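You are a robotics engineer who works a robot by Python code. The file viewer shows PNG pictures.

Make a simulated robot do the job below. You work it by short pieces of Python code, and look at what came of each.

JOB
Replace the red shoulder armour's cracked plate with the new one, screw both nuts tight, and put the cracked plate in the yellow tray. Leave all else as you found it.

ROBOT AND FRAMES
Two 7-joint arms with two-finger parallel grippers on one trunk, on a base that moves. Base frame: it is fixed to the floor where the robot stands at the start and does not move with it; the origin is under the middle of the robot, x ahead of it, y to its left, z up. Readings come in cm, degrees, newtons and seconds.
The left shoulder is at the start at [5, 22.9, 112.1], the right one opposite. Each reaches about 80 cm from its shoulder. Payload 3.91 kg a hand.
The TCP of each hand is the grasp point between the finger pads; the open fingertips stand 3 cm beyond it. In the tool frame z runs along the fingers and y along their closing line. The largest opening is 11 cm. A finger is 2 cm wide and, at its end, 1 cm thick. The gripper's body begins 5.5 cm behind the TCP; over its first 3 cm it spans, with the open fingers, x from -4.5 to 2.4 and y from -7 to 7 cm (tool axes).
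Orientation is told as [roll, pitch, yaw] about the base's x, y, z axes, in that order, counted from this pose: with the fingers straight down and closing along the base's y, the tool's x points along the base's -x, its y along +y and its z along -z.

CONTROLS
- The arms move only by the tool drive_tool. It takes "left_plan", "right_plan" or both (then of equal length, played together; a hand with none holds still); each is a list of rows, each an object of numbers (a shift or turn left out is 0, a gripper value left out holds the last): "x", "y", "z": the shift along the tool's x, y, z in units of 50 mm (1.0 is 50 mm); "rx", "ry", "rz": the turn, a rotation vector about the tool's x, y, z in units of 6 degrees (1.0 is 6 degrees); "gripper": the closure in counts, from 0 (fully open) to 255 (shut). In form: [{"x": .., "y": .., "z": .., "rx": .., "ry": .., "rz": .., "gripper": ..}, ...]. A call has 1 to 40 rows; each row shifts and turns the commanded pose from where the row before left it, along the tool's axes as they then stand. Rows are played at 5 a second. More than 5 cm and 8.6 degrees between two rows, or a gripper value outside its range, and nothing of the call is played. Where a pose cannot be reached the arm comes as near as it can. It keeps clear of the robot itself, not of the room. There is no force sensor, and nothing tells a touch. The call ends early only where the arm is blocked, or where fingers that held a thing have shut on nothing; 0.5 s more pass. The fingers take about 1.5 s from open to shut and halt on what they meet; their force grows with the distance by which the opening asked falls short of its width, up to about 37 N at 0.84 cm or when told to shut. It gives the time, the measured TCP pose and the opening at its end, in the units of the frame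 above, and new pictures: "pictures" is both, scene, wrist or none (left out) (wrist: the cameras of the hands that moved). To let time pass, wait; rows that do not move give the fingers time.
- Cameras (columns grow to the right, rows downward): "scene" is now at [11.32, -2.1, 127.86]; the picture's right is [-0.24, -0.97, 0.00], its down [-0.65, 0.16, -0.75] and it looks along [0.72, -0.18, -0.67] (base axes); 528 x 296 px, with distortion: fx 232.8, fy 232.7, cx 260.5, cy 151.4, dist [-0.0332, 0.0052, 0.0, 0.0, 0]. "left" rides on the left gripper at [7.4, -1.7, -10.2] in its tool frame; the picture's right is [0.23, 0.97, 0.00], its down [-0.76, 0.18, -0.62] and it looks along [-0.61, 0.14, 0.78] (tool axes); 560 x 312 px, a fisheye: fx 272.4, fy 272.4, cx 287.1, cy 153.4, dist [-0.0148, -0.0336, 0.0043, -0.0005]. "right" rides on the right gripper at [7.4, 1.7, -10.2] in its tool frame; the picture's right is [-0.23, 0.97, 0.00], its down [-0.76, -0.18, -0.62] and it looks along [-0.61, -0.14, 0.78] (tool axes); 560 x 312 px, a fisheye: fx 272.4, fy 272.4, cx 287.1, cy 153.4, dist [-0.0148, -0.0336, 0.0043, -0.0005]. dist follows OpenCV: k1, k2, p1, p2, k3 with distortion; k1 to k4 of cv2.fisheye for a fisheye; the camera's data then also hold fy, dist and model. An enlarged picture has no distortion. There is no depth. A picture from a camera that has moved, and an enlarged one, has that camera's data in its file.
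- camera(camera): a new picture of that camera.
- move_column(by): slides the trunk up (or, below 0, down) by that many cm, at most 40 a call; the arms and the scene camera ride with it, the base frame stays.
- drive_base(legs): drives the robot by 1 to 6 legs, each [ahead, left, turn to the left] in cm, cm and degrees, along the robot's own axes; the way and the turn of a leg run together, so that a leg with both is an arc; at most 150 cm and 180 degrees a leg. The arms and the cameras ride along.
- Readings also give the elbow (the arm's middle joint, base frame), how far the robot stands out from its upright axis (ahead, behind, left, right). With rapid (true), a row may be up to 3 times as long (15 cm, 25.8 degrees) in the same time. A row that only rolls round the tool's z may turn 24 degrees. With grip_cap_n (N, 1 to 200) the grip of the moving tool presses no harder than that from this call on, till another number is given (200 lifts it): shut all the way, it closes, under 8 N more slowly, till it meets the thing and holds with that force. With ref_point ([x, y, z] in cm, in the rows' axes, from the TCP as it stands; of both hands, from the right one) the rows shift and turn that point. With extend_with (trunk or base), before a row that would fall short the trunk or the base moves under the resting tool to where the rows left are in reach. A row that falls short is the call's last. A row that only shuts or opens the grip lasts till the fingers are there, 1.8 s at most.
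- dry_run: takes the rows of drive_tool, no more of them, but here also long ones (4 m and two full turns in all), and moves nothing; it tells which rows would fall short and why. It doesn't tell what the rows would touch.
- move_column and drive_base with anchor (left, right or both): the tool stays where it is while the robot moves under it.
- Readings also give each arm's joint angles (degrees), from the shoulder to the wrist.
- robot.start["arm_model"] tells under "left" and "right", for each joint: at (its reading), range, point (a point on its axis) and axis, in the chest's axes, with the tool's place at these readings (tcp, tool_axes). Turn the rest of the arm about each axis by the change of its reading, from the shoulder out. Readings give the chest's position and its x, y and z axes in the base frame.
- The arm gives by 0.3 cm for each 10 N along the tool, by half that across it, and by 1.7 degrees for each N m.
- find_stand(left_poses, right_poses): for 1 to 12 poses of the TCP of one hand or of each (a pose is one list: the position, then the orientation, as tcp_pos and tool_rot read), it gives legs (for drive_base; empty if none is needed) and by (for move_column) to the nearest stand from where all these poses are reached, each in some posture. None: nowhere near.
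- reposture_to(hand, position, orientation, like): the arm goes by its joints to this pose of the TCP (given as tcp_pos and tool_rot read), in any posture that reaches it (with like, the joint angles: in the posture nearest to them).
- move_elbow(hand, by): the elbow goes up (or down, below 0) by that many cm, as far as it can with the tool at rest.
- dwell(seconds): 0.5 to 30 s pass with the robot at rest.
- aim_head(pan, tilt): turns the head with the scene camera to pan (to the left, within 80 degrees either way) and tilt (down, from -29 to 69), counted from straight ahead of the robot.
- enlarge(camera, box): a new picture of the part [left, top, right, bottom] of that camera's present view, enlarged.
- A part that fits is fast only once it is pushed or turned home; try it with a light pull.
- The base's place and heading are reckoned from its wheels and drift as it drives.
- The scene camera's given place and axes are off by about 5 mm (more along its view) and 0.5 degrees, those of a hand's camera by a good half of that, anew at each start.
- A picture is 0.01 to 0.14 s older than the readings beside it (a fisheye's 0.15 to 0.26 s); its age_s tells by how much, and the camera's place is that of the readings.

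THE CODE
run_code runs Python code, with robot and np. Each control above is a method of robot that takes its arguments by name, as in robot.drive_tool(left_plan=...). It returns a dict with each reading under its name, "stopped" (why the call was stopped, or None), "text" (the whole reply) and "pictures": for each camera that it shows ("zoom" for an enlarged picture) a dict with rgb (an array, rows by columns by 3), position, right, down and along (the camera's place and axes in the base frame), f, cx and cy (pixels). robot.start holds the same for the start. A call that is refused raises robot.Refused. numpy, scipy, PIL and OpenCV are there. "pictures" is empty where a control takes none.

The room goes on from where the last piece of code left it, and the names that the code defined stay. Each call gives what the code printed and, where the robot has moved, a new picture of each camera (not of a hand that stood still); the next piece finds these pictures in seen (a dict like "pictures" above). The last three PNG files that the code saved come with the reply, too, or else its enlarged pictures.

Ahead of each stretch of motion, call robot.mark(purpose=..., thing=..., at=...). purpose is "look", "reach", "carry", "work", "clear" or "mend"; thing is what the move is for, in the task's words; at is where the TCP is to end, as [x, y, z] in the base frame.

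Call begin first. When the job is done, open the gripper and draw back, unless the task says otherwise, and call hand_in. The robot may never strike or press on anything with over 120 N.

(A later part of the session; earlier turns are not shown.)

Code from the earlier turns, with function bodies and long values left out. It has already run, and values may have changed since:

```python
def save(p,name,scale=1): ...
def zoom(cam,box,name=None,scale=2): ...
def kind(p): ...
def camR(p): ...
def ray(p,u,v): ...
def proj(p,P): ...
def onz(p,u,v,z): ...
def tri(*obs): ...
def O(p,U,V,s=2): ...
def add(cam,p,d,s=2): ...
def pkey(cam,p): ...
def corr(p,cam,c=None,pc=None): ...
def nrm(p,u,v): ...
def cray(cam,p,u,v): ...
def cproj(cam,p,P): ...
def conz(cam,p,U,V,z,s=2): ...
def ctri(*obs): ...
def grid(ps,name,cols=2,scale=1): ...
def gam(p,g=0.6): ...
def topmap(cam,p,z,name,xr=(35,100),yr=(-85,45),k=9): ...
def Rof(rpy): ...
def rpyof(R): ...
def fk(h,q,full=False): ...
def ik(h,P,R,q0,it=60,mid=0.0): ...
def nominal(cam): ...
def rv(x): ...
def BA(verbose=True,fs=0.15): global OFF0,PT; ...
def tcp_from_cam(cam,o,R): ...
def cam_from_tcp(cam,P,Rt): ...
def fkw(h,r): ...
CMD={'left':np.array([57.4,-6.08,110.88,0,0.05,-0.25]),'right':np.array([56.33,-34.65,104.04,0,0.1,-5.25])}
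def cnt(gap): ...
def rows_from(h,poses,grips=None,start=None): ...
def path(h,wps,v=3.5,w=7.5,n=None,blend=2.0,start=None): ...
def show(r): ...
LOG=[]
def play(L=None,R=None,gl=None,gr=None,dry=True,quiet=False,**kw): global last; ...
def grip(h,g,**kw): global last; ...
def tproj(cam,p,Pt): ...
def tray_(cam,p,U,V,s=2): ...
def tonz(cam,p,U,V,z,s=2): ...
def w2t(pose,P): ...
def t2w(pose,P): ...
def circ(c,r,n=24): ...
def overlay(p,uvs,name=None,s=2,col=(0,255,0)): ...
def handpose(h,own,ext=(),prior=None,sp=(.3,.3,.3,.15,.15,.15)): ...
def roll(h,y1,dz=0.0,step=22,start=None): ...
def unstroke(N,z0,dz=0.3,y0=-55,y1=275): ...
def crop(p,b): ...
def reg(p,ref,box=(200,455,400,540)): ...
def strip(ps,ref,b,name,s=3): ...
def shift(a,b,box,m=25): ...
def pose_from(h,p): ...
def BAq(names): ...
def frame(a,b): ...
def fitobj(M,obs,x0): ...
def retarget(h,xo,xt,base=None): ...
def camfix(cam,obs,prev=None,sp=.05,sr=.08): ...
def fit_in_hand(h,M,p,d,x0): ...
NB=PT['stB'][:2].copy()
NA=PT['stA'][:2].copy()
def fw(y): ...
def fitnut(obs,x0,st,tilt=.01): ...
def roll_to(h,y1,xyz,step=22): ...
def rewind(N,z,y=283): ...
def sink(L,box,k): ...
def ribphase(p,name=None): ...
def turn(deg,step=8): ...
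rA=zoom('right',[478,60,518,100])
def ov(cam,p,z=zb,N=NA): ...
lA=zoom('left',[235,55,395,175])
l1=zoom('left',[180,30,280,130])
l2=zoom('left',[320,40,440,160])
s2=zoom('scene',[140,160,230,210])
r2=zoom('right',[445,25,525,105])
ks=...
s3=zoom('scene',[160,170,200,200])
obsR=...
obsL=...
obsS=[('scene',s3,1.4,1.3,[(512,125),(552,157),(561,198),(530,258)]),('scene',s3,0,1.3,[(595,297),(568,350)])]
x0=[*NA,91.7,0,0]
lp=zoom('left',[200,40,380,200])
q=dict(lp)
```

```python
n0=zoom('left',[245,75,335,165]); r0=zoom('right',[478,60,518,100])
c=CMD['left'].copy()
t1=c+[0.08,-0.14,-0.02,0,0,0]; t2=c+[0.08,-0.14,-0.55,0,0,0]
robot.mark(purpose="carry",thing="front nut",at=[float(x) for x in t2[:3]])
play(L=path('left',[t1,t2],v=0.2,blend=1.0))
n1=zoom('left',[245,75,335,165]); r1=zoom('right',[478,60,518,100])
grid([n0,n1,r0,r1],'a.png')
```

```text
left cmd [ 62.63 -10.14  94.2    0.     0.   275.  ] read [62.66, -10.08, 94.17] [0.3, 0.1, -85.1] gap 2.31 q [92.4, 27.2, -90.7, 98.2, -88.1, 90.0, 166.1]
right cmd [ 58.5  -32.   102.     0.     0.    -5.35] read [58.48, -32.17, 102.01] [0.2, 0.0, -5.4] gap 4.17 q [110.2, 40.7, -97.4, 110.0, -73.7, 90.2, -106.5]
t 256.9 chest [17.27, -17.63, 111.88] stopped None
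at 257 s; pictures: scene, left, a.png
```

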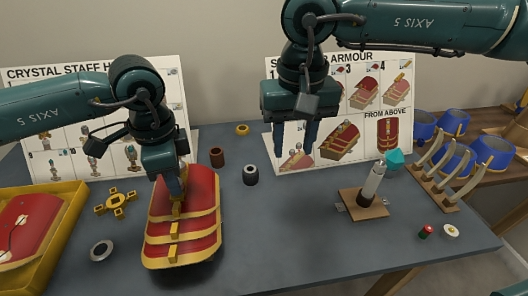

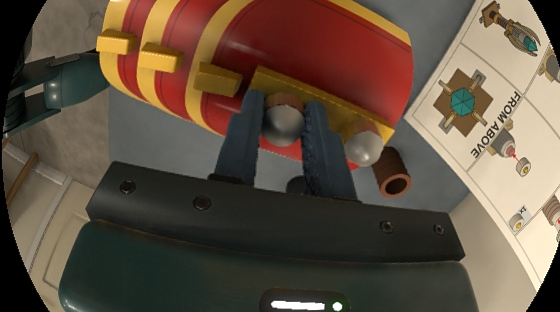

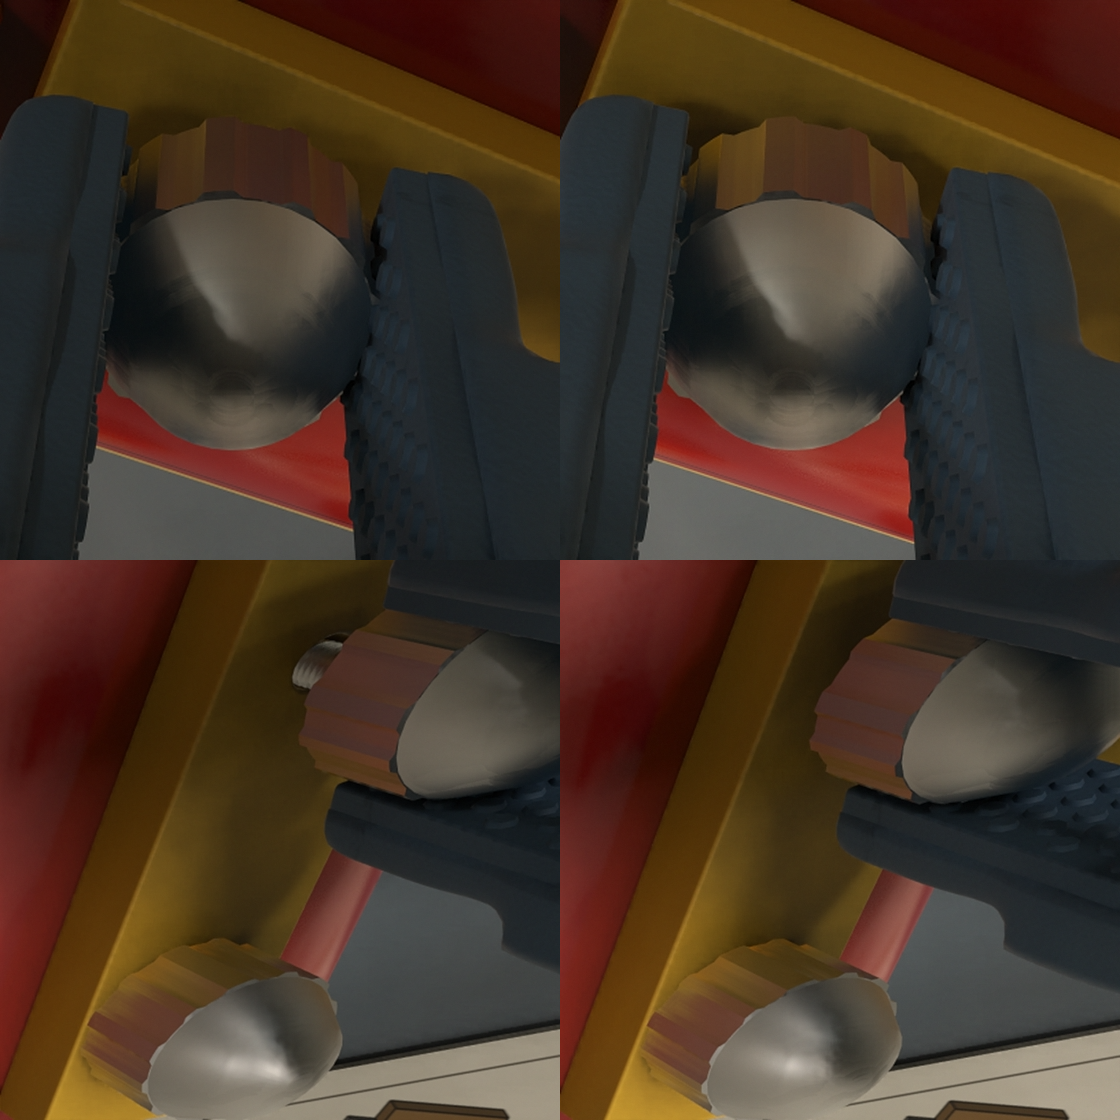

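```python
c=CMD['left'].copy(); t2=c+[0,0,-0.48,0,0,0]
robot.mark(purpose="carry",thing="front nut",at=[float(x) for x in t2[:3]])
play(L=path('left',[t2],v=0.2,blend=1.0))
n2=zoom('left',[245,75,335,165]); r2_=zoom('right',[478,60,518,100])
grid([n1,n2,r1,r2_],'a.png')
```

```text
left cmd [ 62.63 -10.14  93.72   0.     0.   275.  ] read [62.61, -10.05, 93.87] [0.2, 0.1, -85.1] gap 2.31 q [92.1, 27.2, -90.8, 98.2, -88.3, 89.9, 166.1]
right cmd [ 58.5  -32.   102.     0.     0.    -5.35] read [58.46, -32.17, 102.02] [0.2, -0.1, -5.4] gap 4.17 q [110.2, 40.7, -97.4, 110.0, -73.7, 90.2, -106.5]
t 257.9 chest [17.24, -17.63, 111.89] stopped None
at 258 s; pictures: scene, a.png
```

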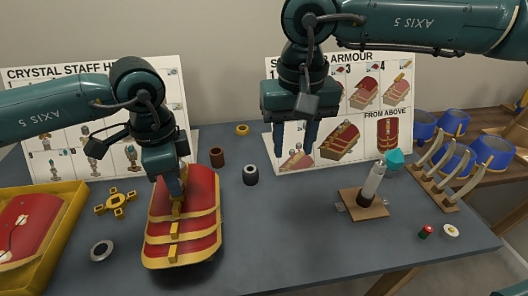

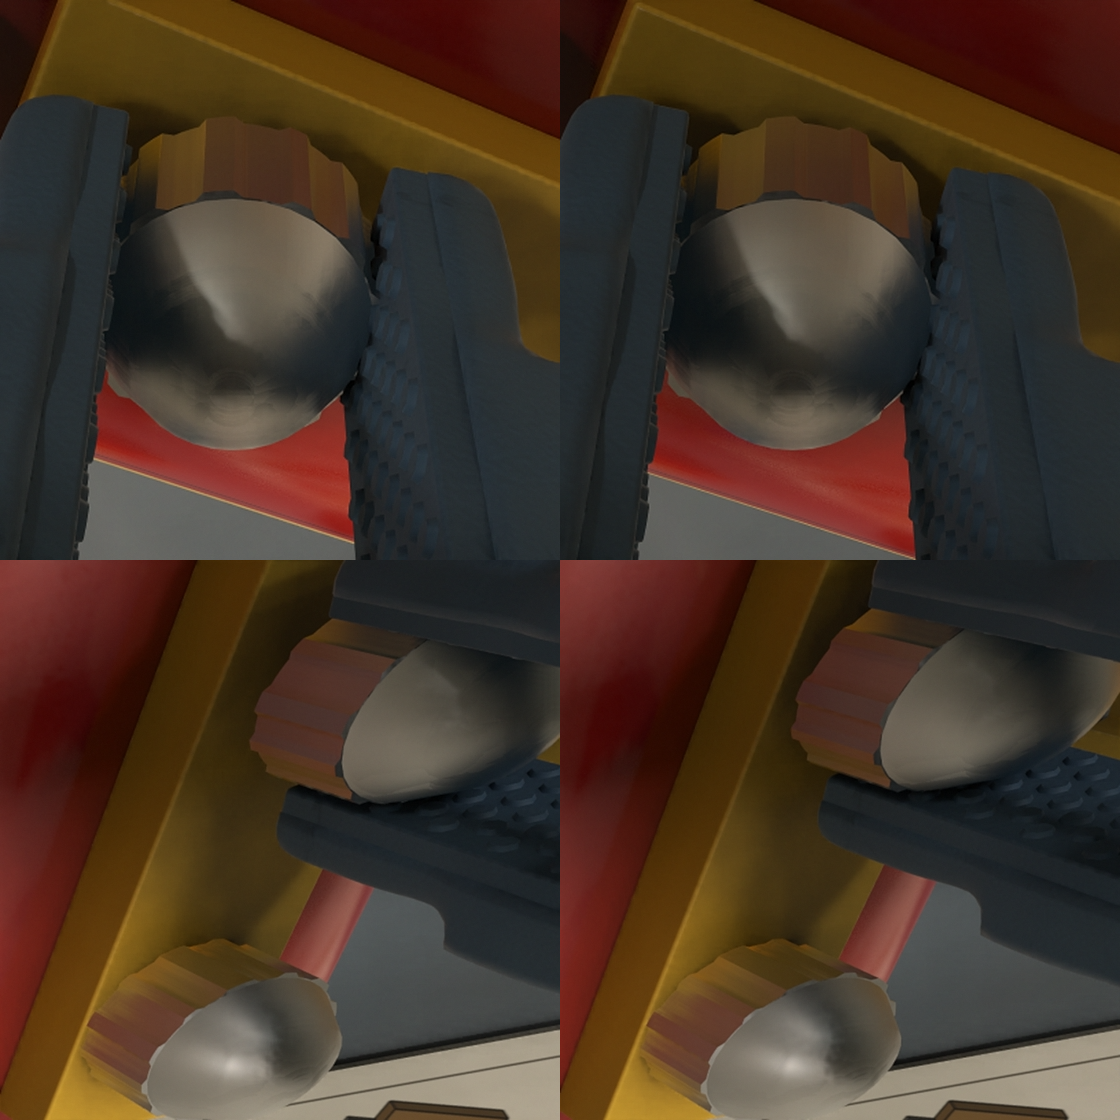

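```python
RB2=(230,462,350,545); SA=[zoom('right',[475,40,530,125])]
e=0.32; c=CMD['left'].copy(); f2=lambda y:np.array([np.cos(np.radians(y)),np.sin(np.radians(y))])
ps=roll('left',-53,-0.1,22); rows=rows_from('left',ps,[None]*len(ps))
print(rows[:3])
robot.mark(purpose="work",thing="front nut",at=[*map(float,NA),93.65])
try:
    print(robot.dry_run(left_plan=rows,ref_point=[-e,0,0])['text'][:300])
    last=robot.drive_tool(left_plan=rows,ref_point=[-e,0,0]); LOG.append(last['text'])
    CMD['left']=np.array(ps[-1]); CMD['left'][:2]=c[:2]+e*f2(275)-e*f2(-53); show(last)
    SA.append(zoom('right',[475,40,530,125])); n3=zoom('left',[245,75,335,165])
    grid([SA[0],SA[1],n2,n3],'a.png')
except robot.Refused as ex: print('refused',ex)
```

```text
[{'z': 0.006666666666666288, 'rz': 1.3333333333333357}, {'rz': 3.619047619047617}, {'rz': 3.6190476190476204}]
every row is in reach
left cmd [ 62.46 -10.2   93.62   0.     0.   -53.  ] read [62.47, -10.12, 93.89] [0.1, -0.3, -52.6] gap 2.31 q [89.4, 27.4, -88.5, 98.5, -90.5, 91.2, -161.3]
right cmd [ 58.5  -32.   102.     0.     0.    -5.35] read [58.46, -32.18, 102.02] [0.2, -0.1, -5.4] gap 4.17 q [109.8, 40.8, -97.8, 110.3, -74.2, 89.7, -106.4]
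t 261.7 chest [17.28, -17.49, 112.38] stopped None
at 262 s; pictures: scene, left, a.png
```

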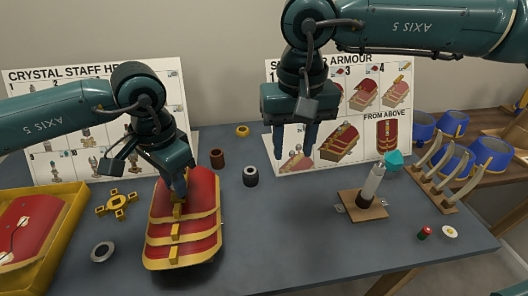

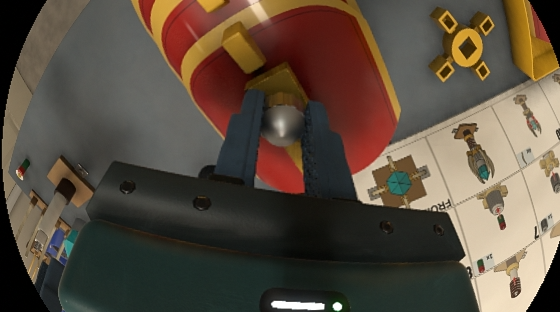

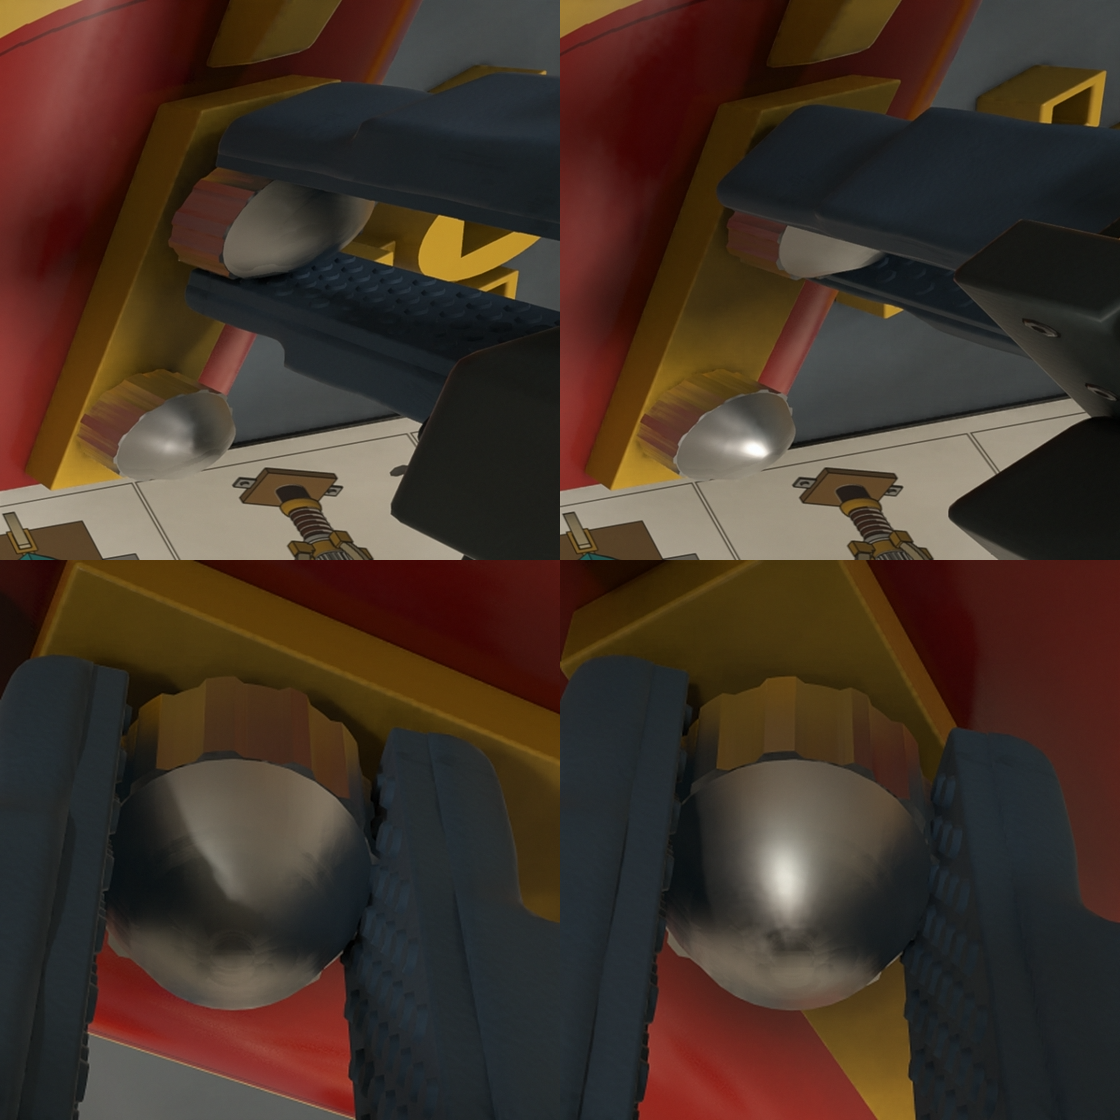

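```python
NAc=np.array([62.58,-10.41])
robot.mark(purpose="work",thing="front nut",at=[*map(float,NA),93.7])
rewind(NAc,93.7,275)
sink(SA,(215,215,300,265),42); n4=zoom('left',[245,75,335,165]); show(last)
grid([SA[0],SA[-1],n2,n4],'a.png')
```

```text
grip left gap 3.6 [62.49, -10.19, 93.55] [0.1, -0.3, -52.7] None
grip left gap 2.42 [62.48, -10.28, 93.71] [0.1, -0.1, -84.6] None
sunk in all [-0.076 -0.051] 0.98
left cmd [ 62.58 -10.41  93.7    0.     0.   275.  ] read [62.48, -10.28, 93.71] [0.1, -0.1, -84.6] gap 2.42 q [91.6, 26.9, -91.0, 98.0, -88.8, 89.5, 166.7]
right cmd [ 58.5  -32.   102.     0.     0.    -5.35] read [58.48, -32.17, 102.01] [0.2, 0.0, -5.4] gap 4.17 q [110.6, 40.7, -98.2, 110.1, -73.6, 89.6, -106.6]
t 266.3 chest [17.31, -17.46, 112.12] stopped None
at 266 s; pictures: scene, left, a.png
```

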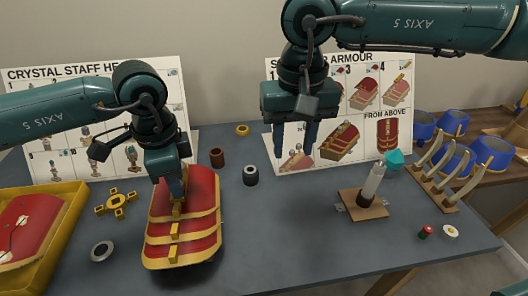

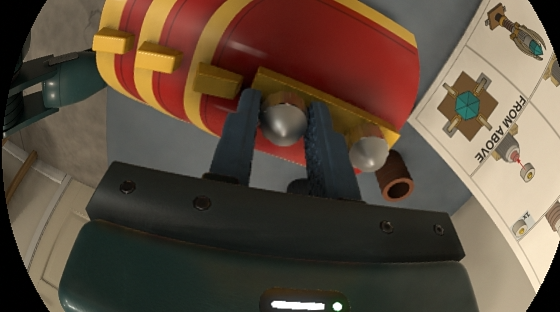

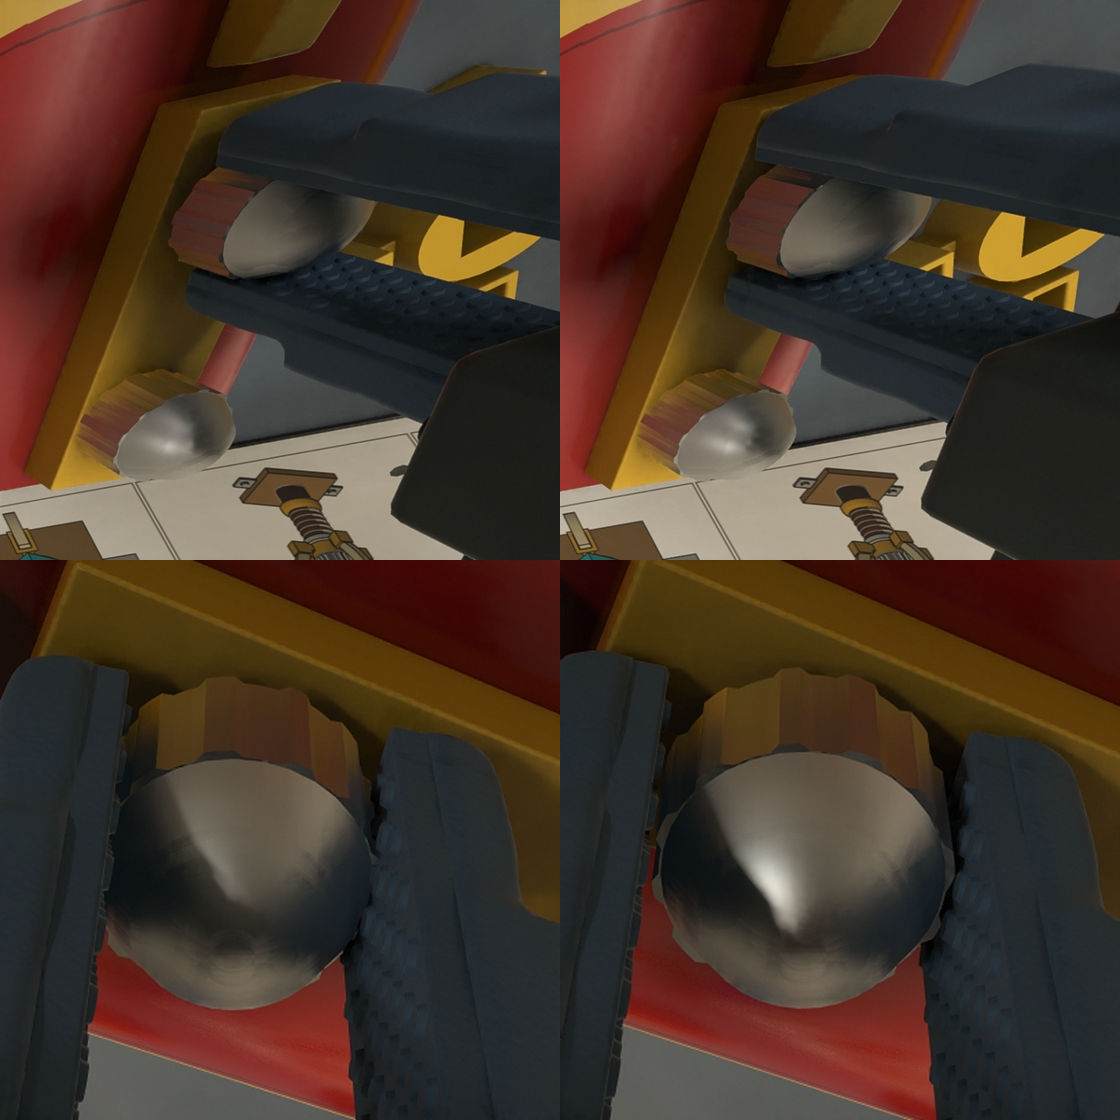

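```python
robot.mark(purpose="work",thing="front nut",at=[*map(float,NA),93.55])
play(L=roll_to('left',-53,[*NAc,93.55])); n5=zoom('left',[245,75,335,165])
rewind(NAc,93.6,275)
sink(SA,(215,215,300,265),42); n6=zoom('left',[245,75,335,165])
grid([SA[0],SA[-1],n5,n6],'a.png')
```

```text
left cmd [ 62.58 -10.41  93.55   0.     0.   -53.  ] read [62.61, -10.27, 93.55] [0.0, 0.0, -52.9] gap 2.41 q [89.9, 26.9, -89.0, 97.9, -89.9, 91.0, -161.6]
right cmd [ 58.5  -32.   102.     0.     0.    -5.35] read [58.48, -32.13, 101.98] [0.2, 0.0, -5.4] gap 4.17 q [111.1, 40.6, -98.8, 110.1, -73.3, 89.2, -106.7]
t 270.1 chest [17.31, -17.43, 112.11] stopped None
grip left gap 3.62 [62.58, -10.49, 93.6] [-0.1, 0.0, -53.1] None
grip left gap 2.45 [62.66, -10.38, 93.74] [0.4, 0.0, -84.6] None
sunk in all [-0.163 -0.077] 0.98
at 275 s; pictures: scene, a.png
```

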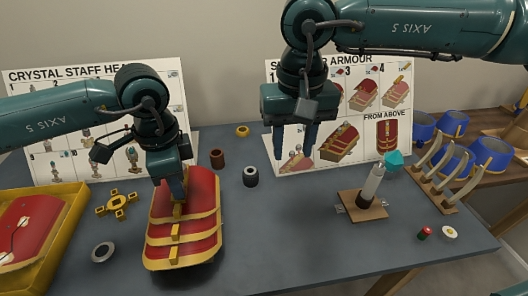

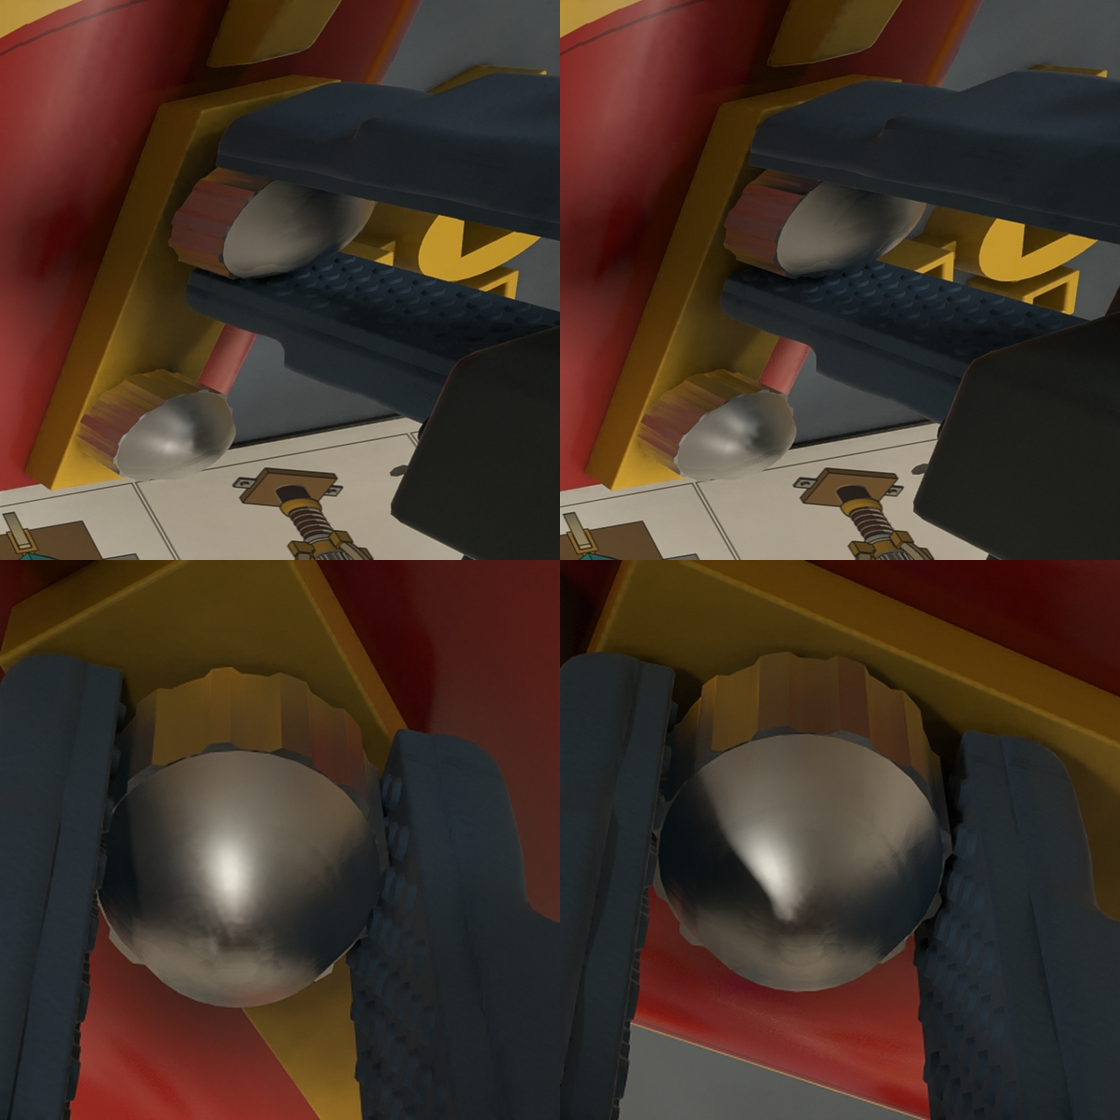

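```python
robot.mark(purpose="work",thing="front nut",at=[*map(float,NA),93.5])
NAc=np.array([62.58,-10.37])
play(L=roll_to('left',-53,[*NAc,93.5])); n5=zoom('left',[245,75,335,165])
rewind(NAc,93.53,275)
sink(SA,(215,215,300,265),42); n6=zoom('left',[245,75,335,165])
grid([SA[0],SA[-1],n5,n6],'a.png')
```

```text
left cmd [ 62.58 -10.37  93.5    0.     0.   -53.  ] read [62.62, -10.44, 93.56] [0.4, -0.1, -52.7] gap 2.45 q [89.9, 26.8, -89.3, 98.0, -90.3, 90.6, -161.2]
right cmd [ 58.5  -32.   102.     0.     0.    -5.35] read [58.49, -32.17, 101.97] [0.2, 0.0, -5.4] gap 4.17 q [110.1, 40.7, -97.9, 110.2, -73.9, 89.7, -106.5]
t 278.6 chest [17.3, -17.52, 112.24] stopped None
grip left gap 3.6 [62.54, -10.24, 93.47] [0.4, -0.2, -52.8] None
grip left gap 2.39 [62.62, -10.4, 93.45] [0.3, -0.2, -84.6] None
sunk in all [-0.245 -0.103] 0.98
at 283 s; pictures: scene, a.png
```

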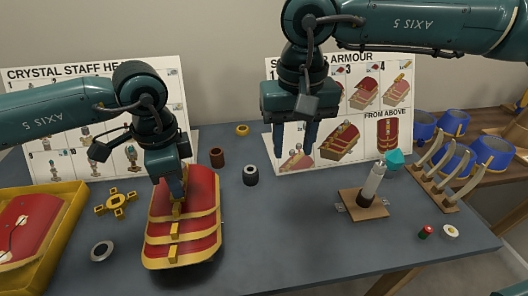

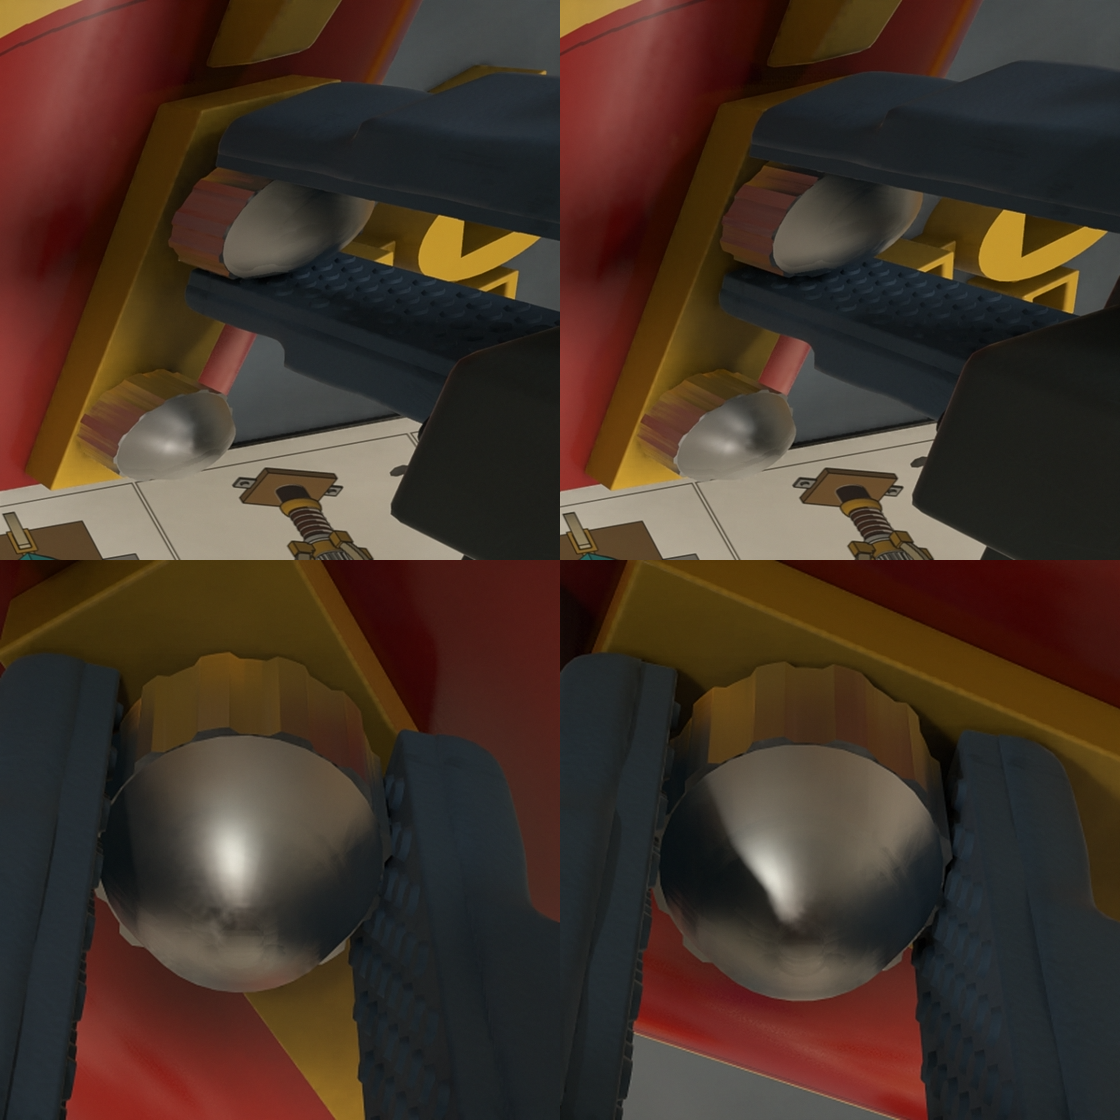

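```python
robot.mark(purpose="work",thing="front nut",at=[*map(float,NA),93.42])
n4=n6
play(L=roll_to('left',-53,[*NAc,93.42])); n5=zoom('left',[245,75,335,165])
rewind(NAc,93.48,275)
sink(SA,(215,215,300,265),42); n6=zoom('left',[245,75,335,165])
grid([n4,n5,SA[-1],n6],'a.png')
```

```text
left cmd [ 62.58 -10.37  93.42   0.     0.   -53.  ] read [62.61, -10.36, 93.41] [0.0, 0.0, -52.6] gap 2.34 q [89.8, 26.9, -89.3, 97.9, -90.1, 90.7, -161.3]
right cmd [ 58.5  -32.   102.     0.     0.    -5.35] read [58.47, -32.13, 102.0] [0.2, -0.1, -5.4] gap 4.17 q [109.9, 40.8, -97.6, 110.2, -74.1, 89.9, -106.4]
t 287.1 chest [17.33, -17.47, 112.23] stopped None
grip left gap 3.63 [62.5, -10.45, 93.43] [0.0, 0.0, -52.8] None
grip left gap 2.43 [62.64, -10.4, 93.52] [0.0, 0.1, -84.8] None
sunk in all [-0.316 -0.142] 0.97
at 292 s; pictures: scene, a.png
```

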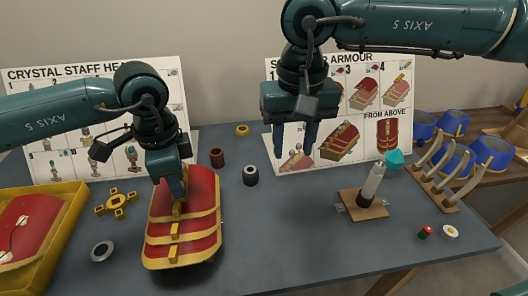

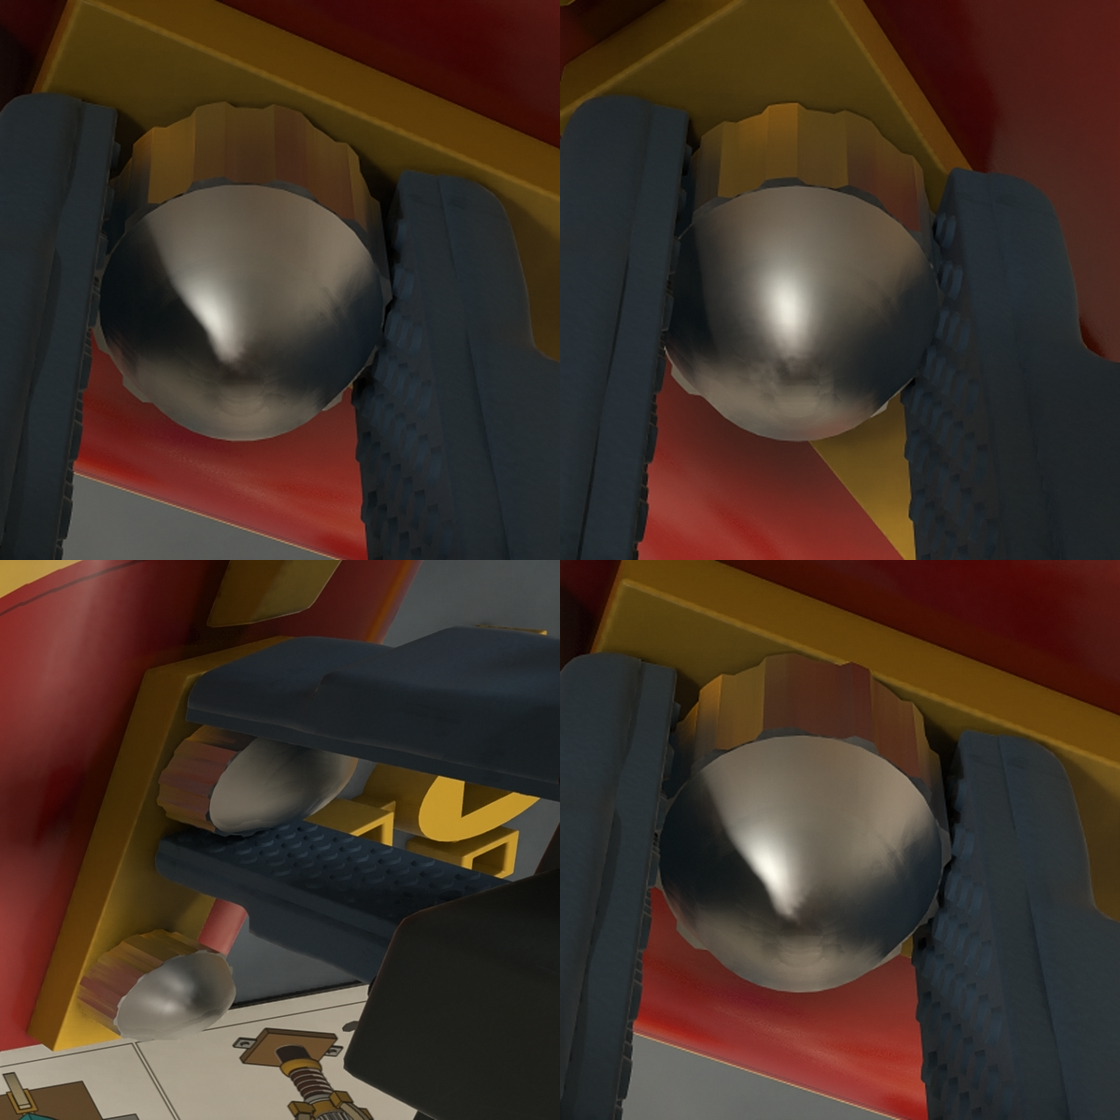

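```python
robot.mark(purpose="work",thing="front nut",at=[*map(float,NA),93.45])
q0=zoom('left',[245,75,335,165]); w0=zoom('right',[475,40,530,125])
play(L=roll_to('left',115,[*NAc,93.45],16)); q1=zoom('left',[245,75,335,165]); w1=zoom('right',[475,40,530,125])
grid([q0,q1,w0,w1],'a.png')
```

```text
left cmd [ 62.58 -10.37  93.45   0.     0.   115.  ] read [62.52, -10.29, 93.54] [0.0, -0.1, 115.8] gap 2.32 q [90.6, 27.0, -90.3, 98.0, -89.4, 90.1, 7.0]
right cmd [ 58.5  -32.   102.     0.     0.    -5.35] read [58.44, -32.01, 101.98] [0.2, 0.0, -5.4] gap 4.17 q [109.7, 40.8, -97.3, 110.2, -74.1, 90.1, -106.4]
t 294.7 chest [17.36, -17.5, 112.07] stopped None
at 295 s; pictures: scene, left, a.png
```

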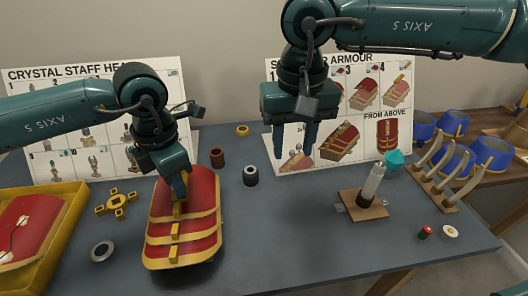

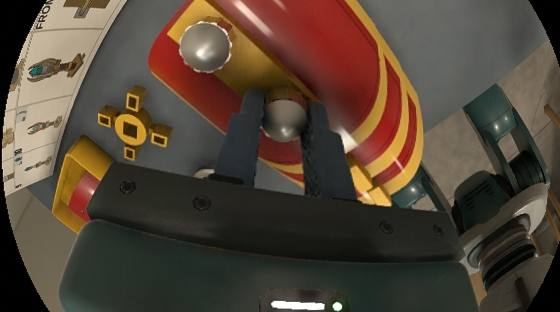

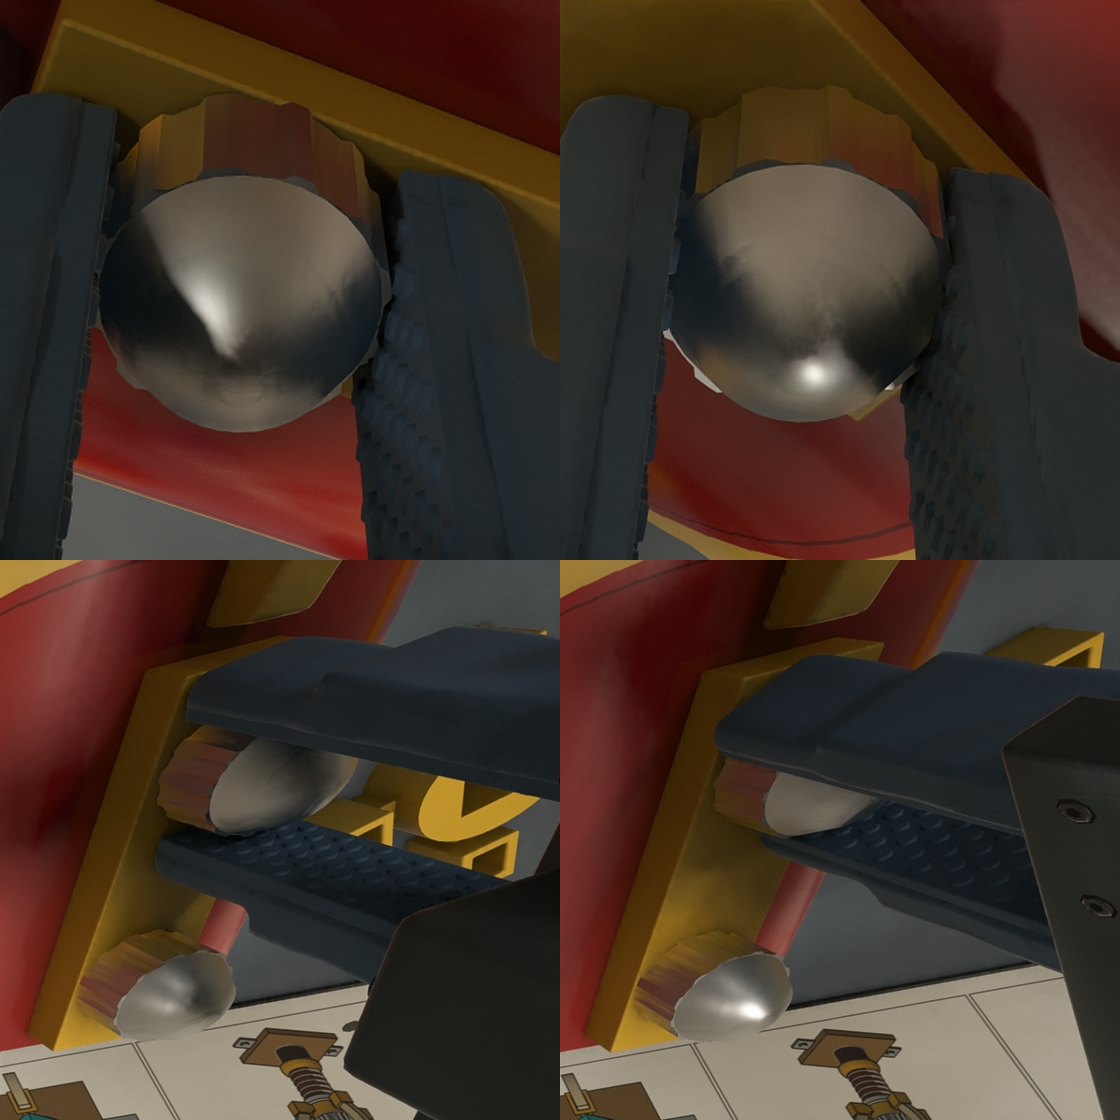

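```python
robot.mark(purpose="work",thing="front nut",at=[*map(float,NA),93.45])
q1=zoom('left',[245,75,335,165])
turn(40); q2=zoom('left',[245,75,335,165]); w2=zoom('right',[475,40,530,125])
grid([q1,q2,w1,w2],'a.png')
```

```text
yaw 74.99999999999997 lag 1.0 gap 2.35 [62.74, -10.33, 93.42] -32.8 None
at 296 s; pictures: scene, left, a.png
```

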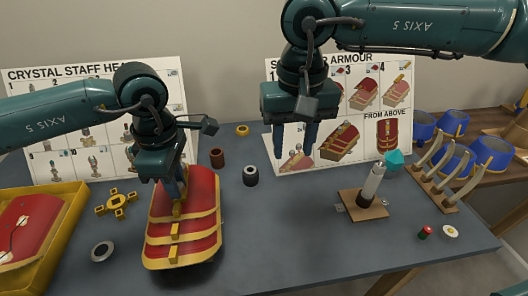

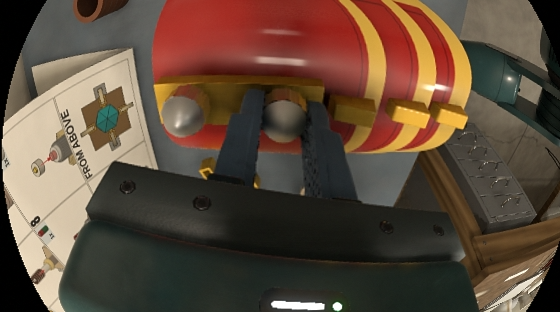

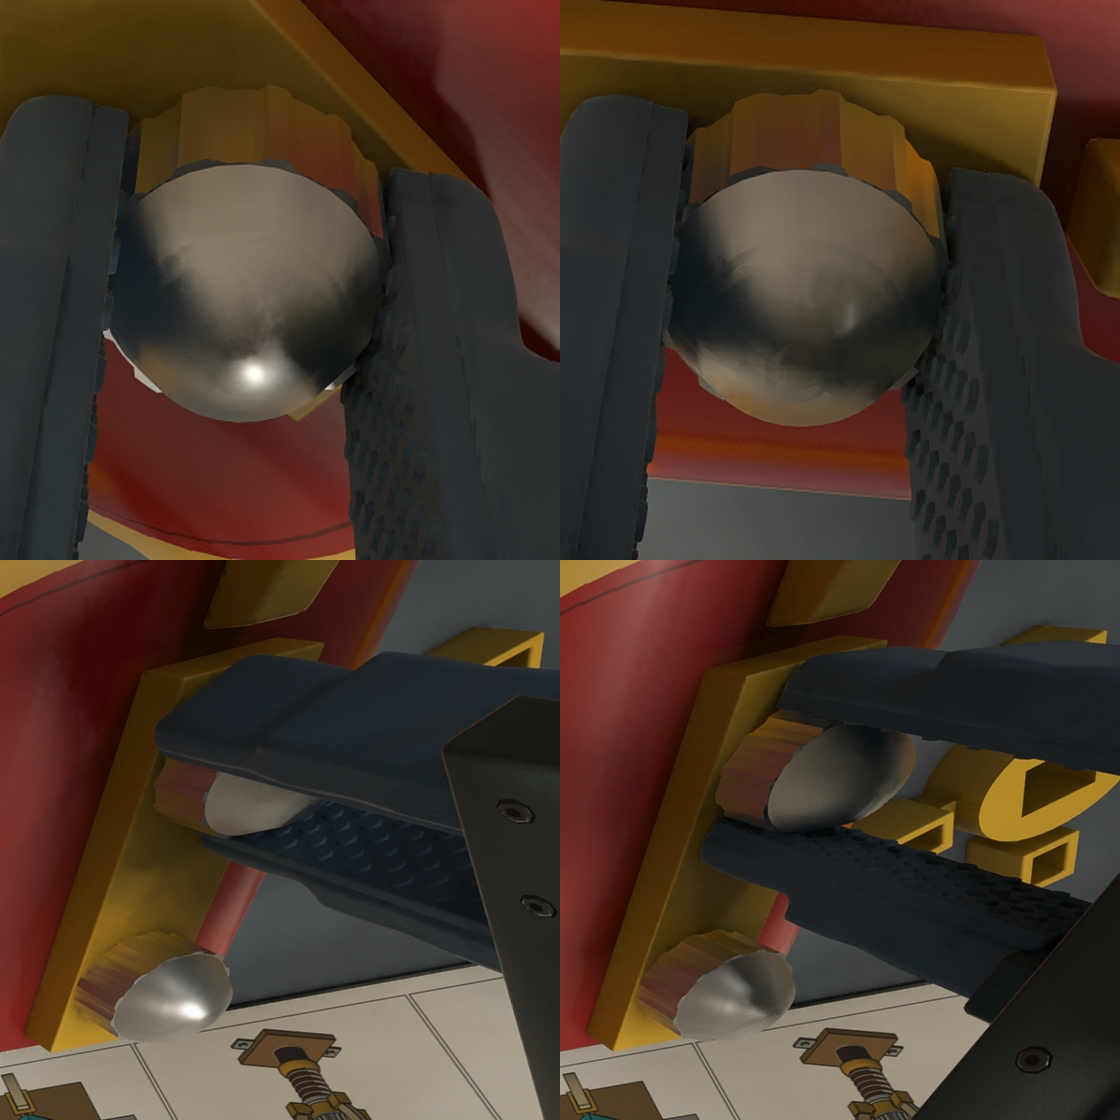

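```python
robot.mark(purpose="work",thing="front nut",at=[*map(float,NA),93.45])
q2=zoom('left',[245,75,335,165]); x2=zoom('right',[484,58,514,88])
turn(16); q3=zoom('left',[245,75,335,165]); x3=zoom('right',[484,58,514,88])
grid([q2,q3,x2,x3],'a.png')
```

```text
yaw 58.99999999999997 lag 0.9 gap 2.44 [62.51, -10.43, 93.41] -48.7 None
at 297 s; pictures: scene, left, a.png
```

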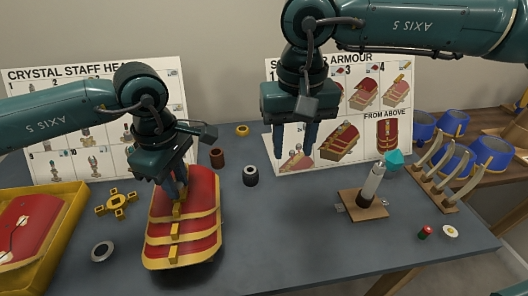

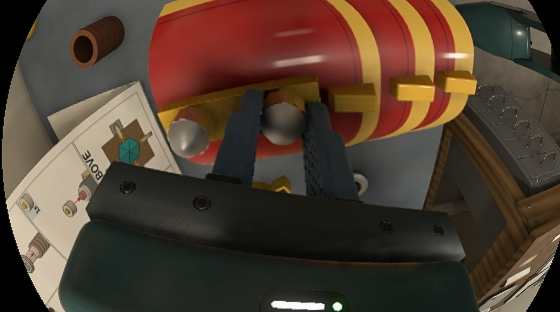

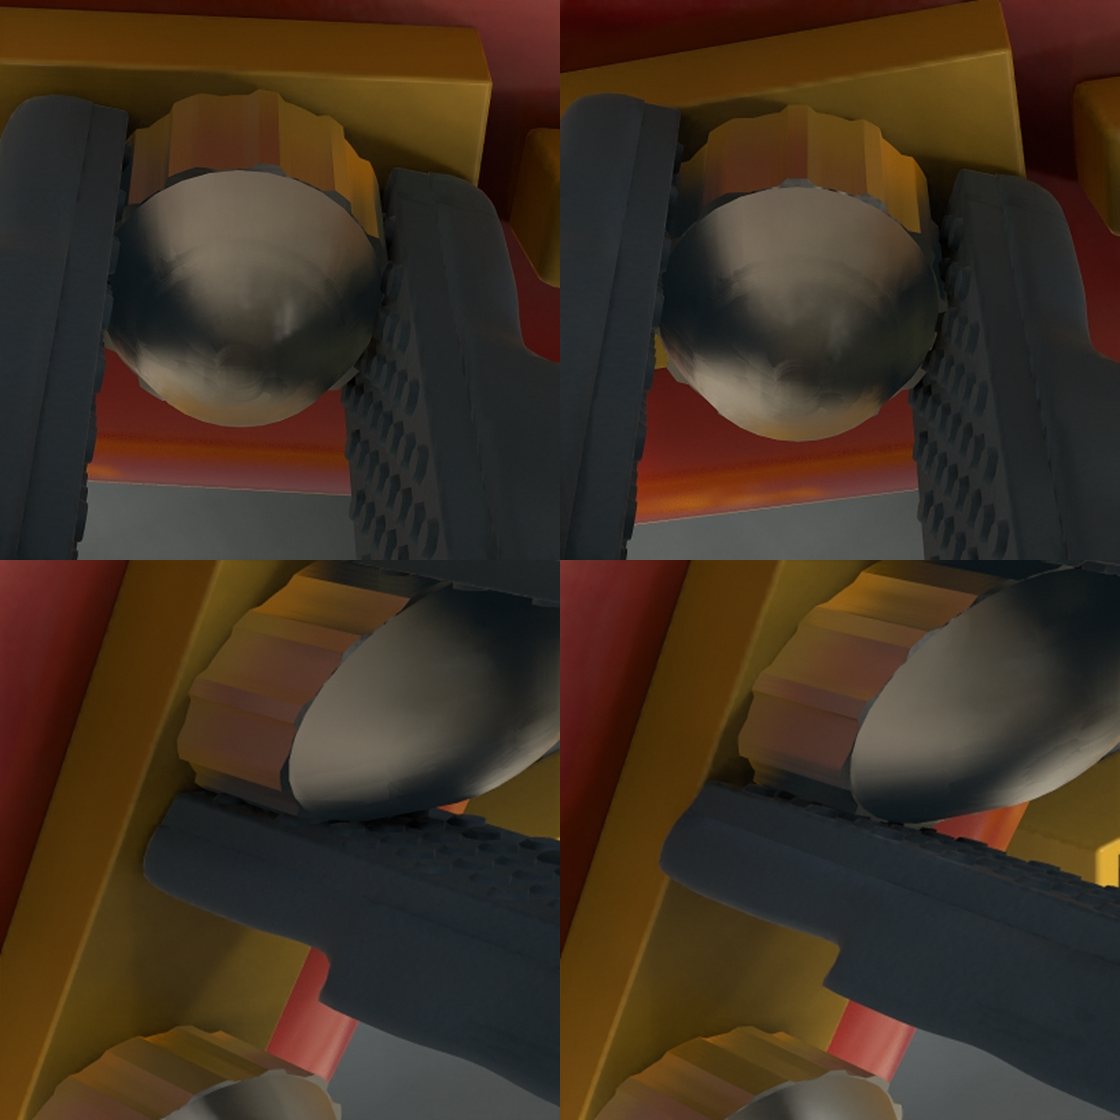

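```python
robot.mark(purpose="clear",thing="front nut",at=[52.0,8.0,104.0])
grip('left',cnt(3.9))
c=CMD['left'].copy()
p=path('left',[[c[0],c[1],100.5,0,0,c[5]],[52,8,104,0,0,-5]])
play(L=p,gl=cnt(8))
a=zoom('right',[440,20,560,140]); b=zoom('right',[475,55,530,125])
s=zoom('scene',[120,150,260,280]); t=zoom('scene',[0,170,120,296])
grid([a,b],'a.png'); save(s,'b.png',2); save(t,'c.png',2)
```

```text
grip left gap 3.87 [62.53, -10.45, 93.43] [0.0, 0.1, 59.5] None
left cmd [ 52.   8. 104.   0.   0.  -5.] read [51.75, 8.02, 104.03] [-0.2, -0.3, -5.0] gap 7.97 q [96.3, 65.7, -74.0, 125.9, -74.9, 105.5, -122.1]
right cmd [ 58.5  -32.   102.     0.     0.    -5.35] read [58.43, -32.15, 101.93] [0.3, 0.0, -5.4] gap 4.17 q [109.6, 40.8, -97.3, 110.2, -74.2, 90.0, -106.4]
t 300.7 chest [17.38, -17.54, 112.11] stopped None
at 301 s; pictures: scene, left, a.png, b.png, c.png
```

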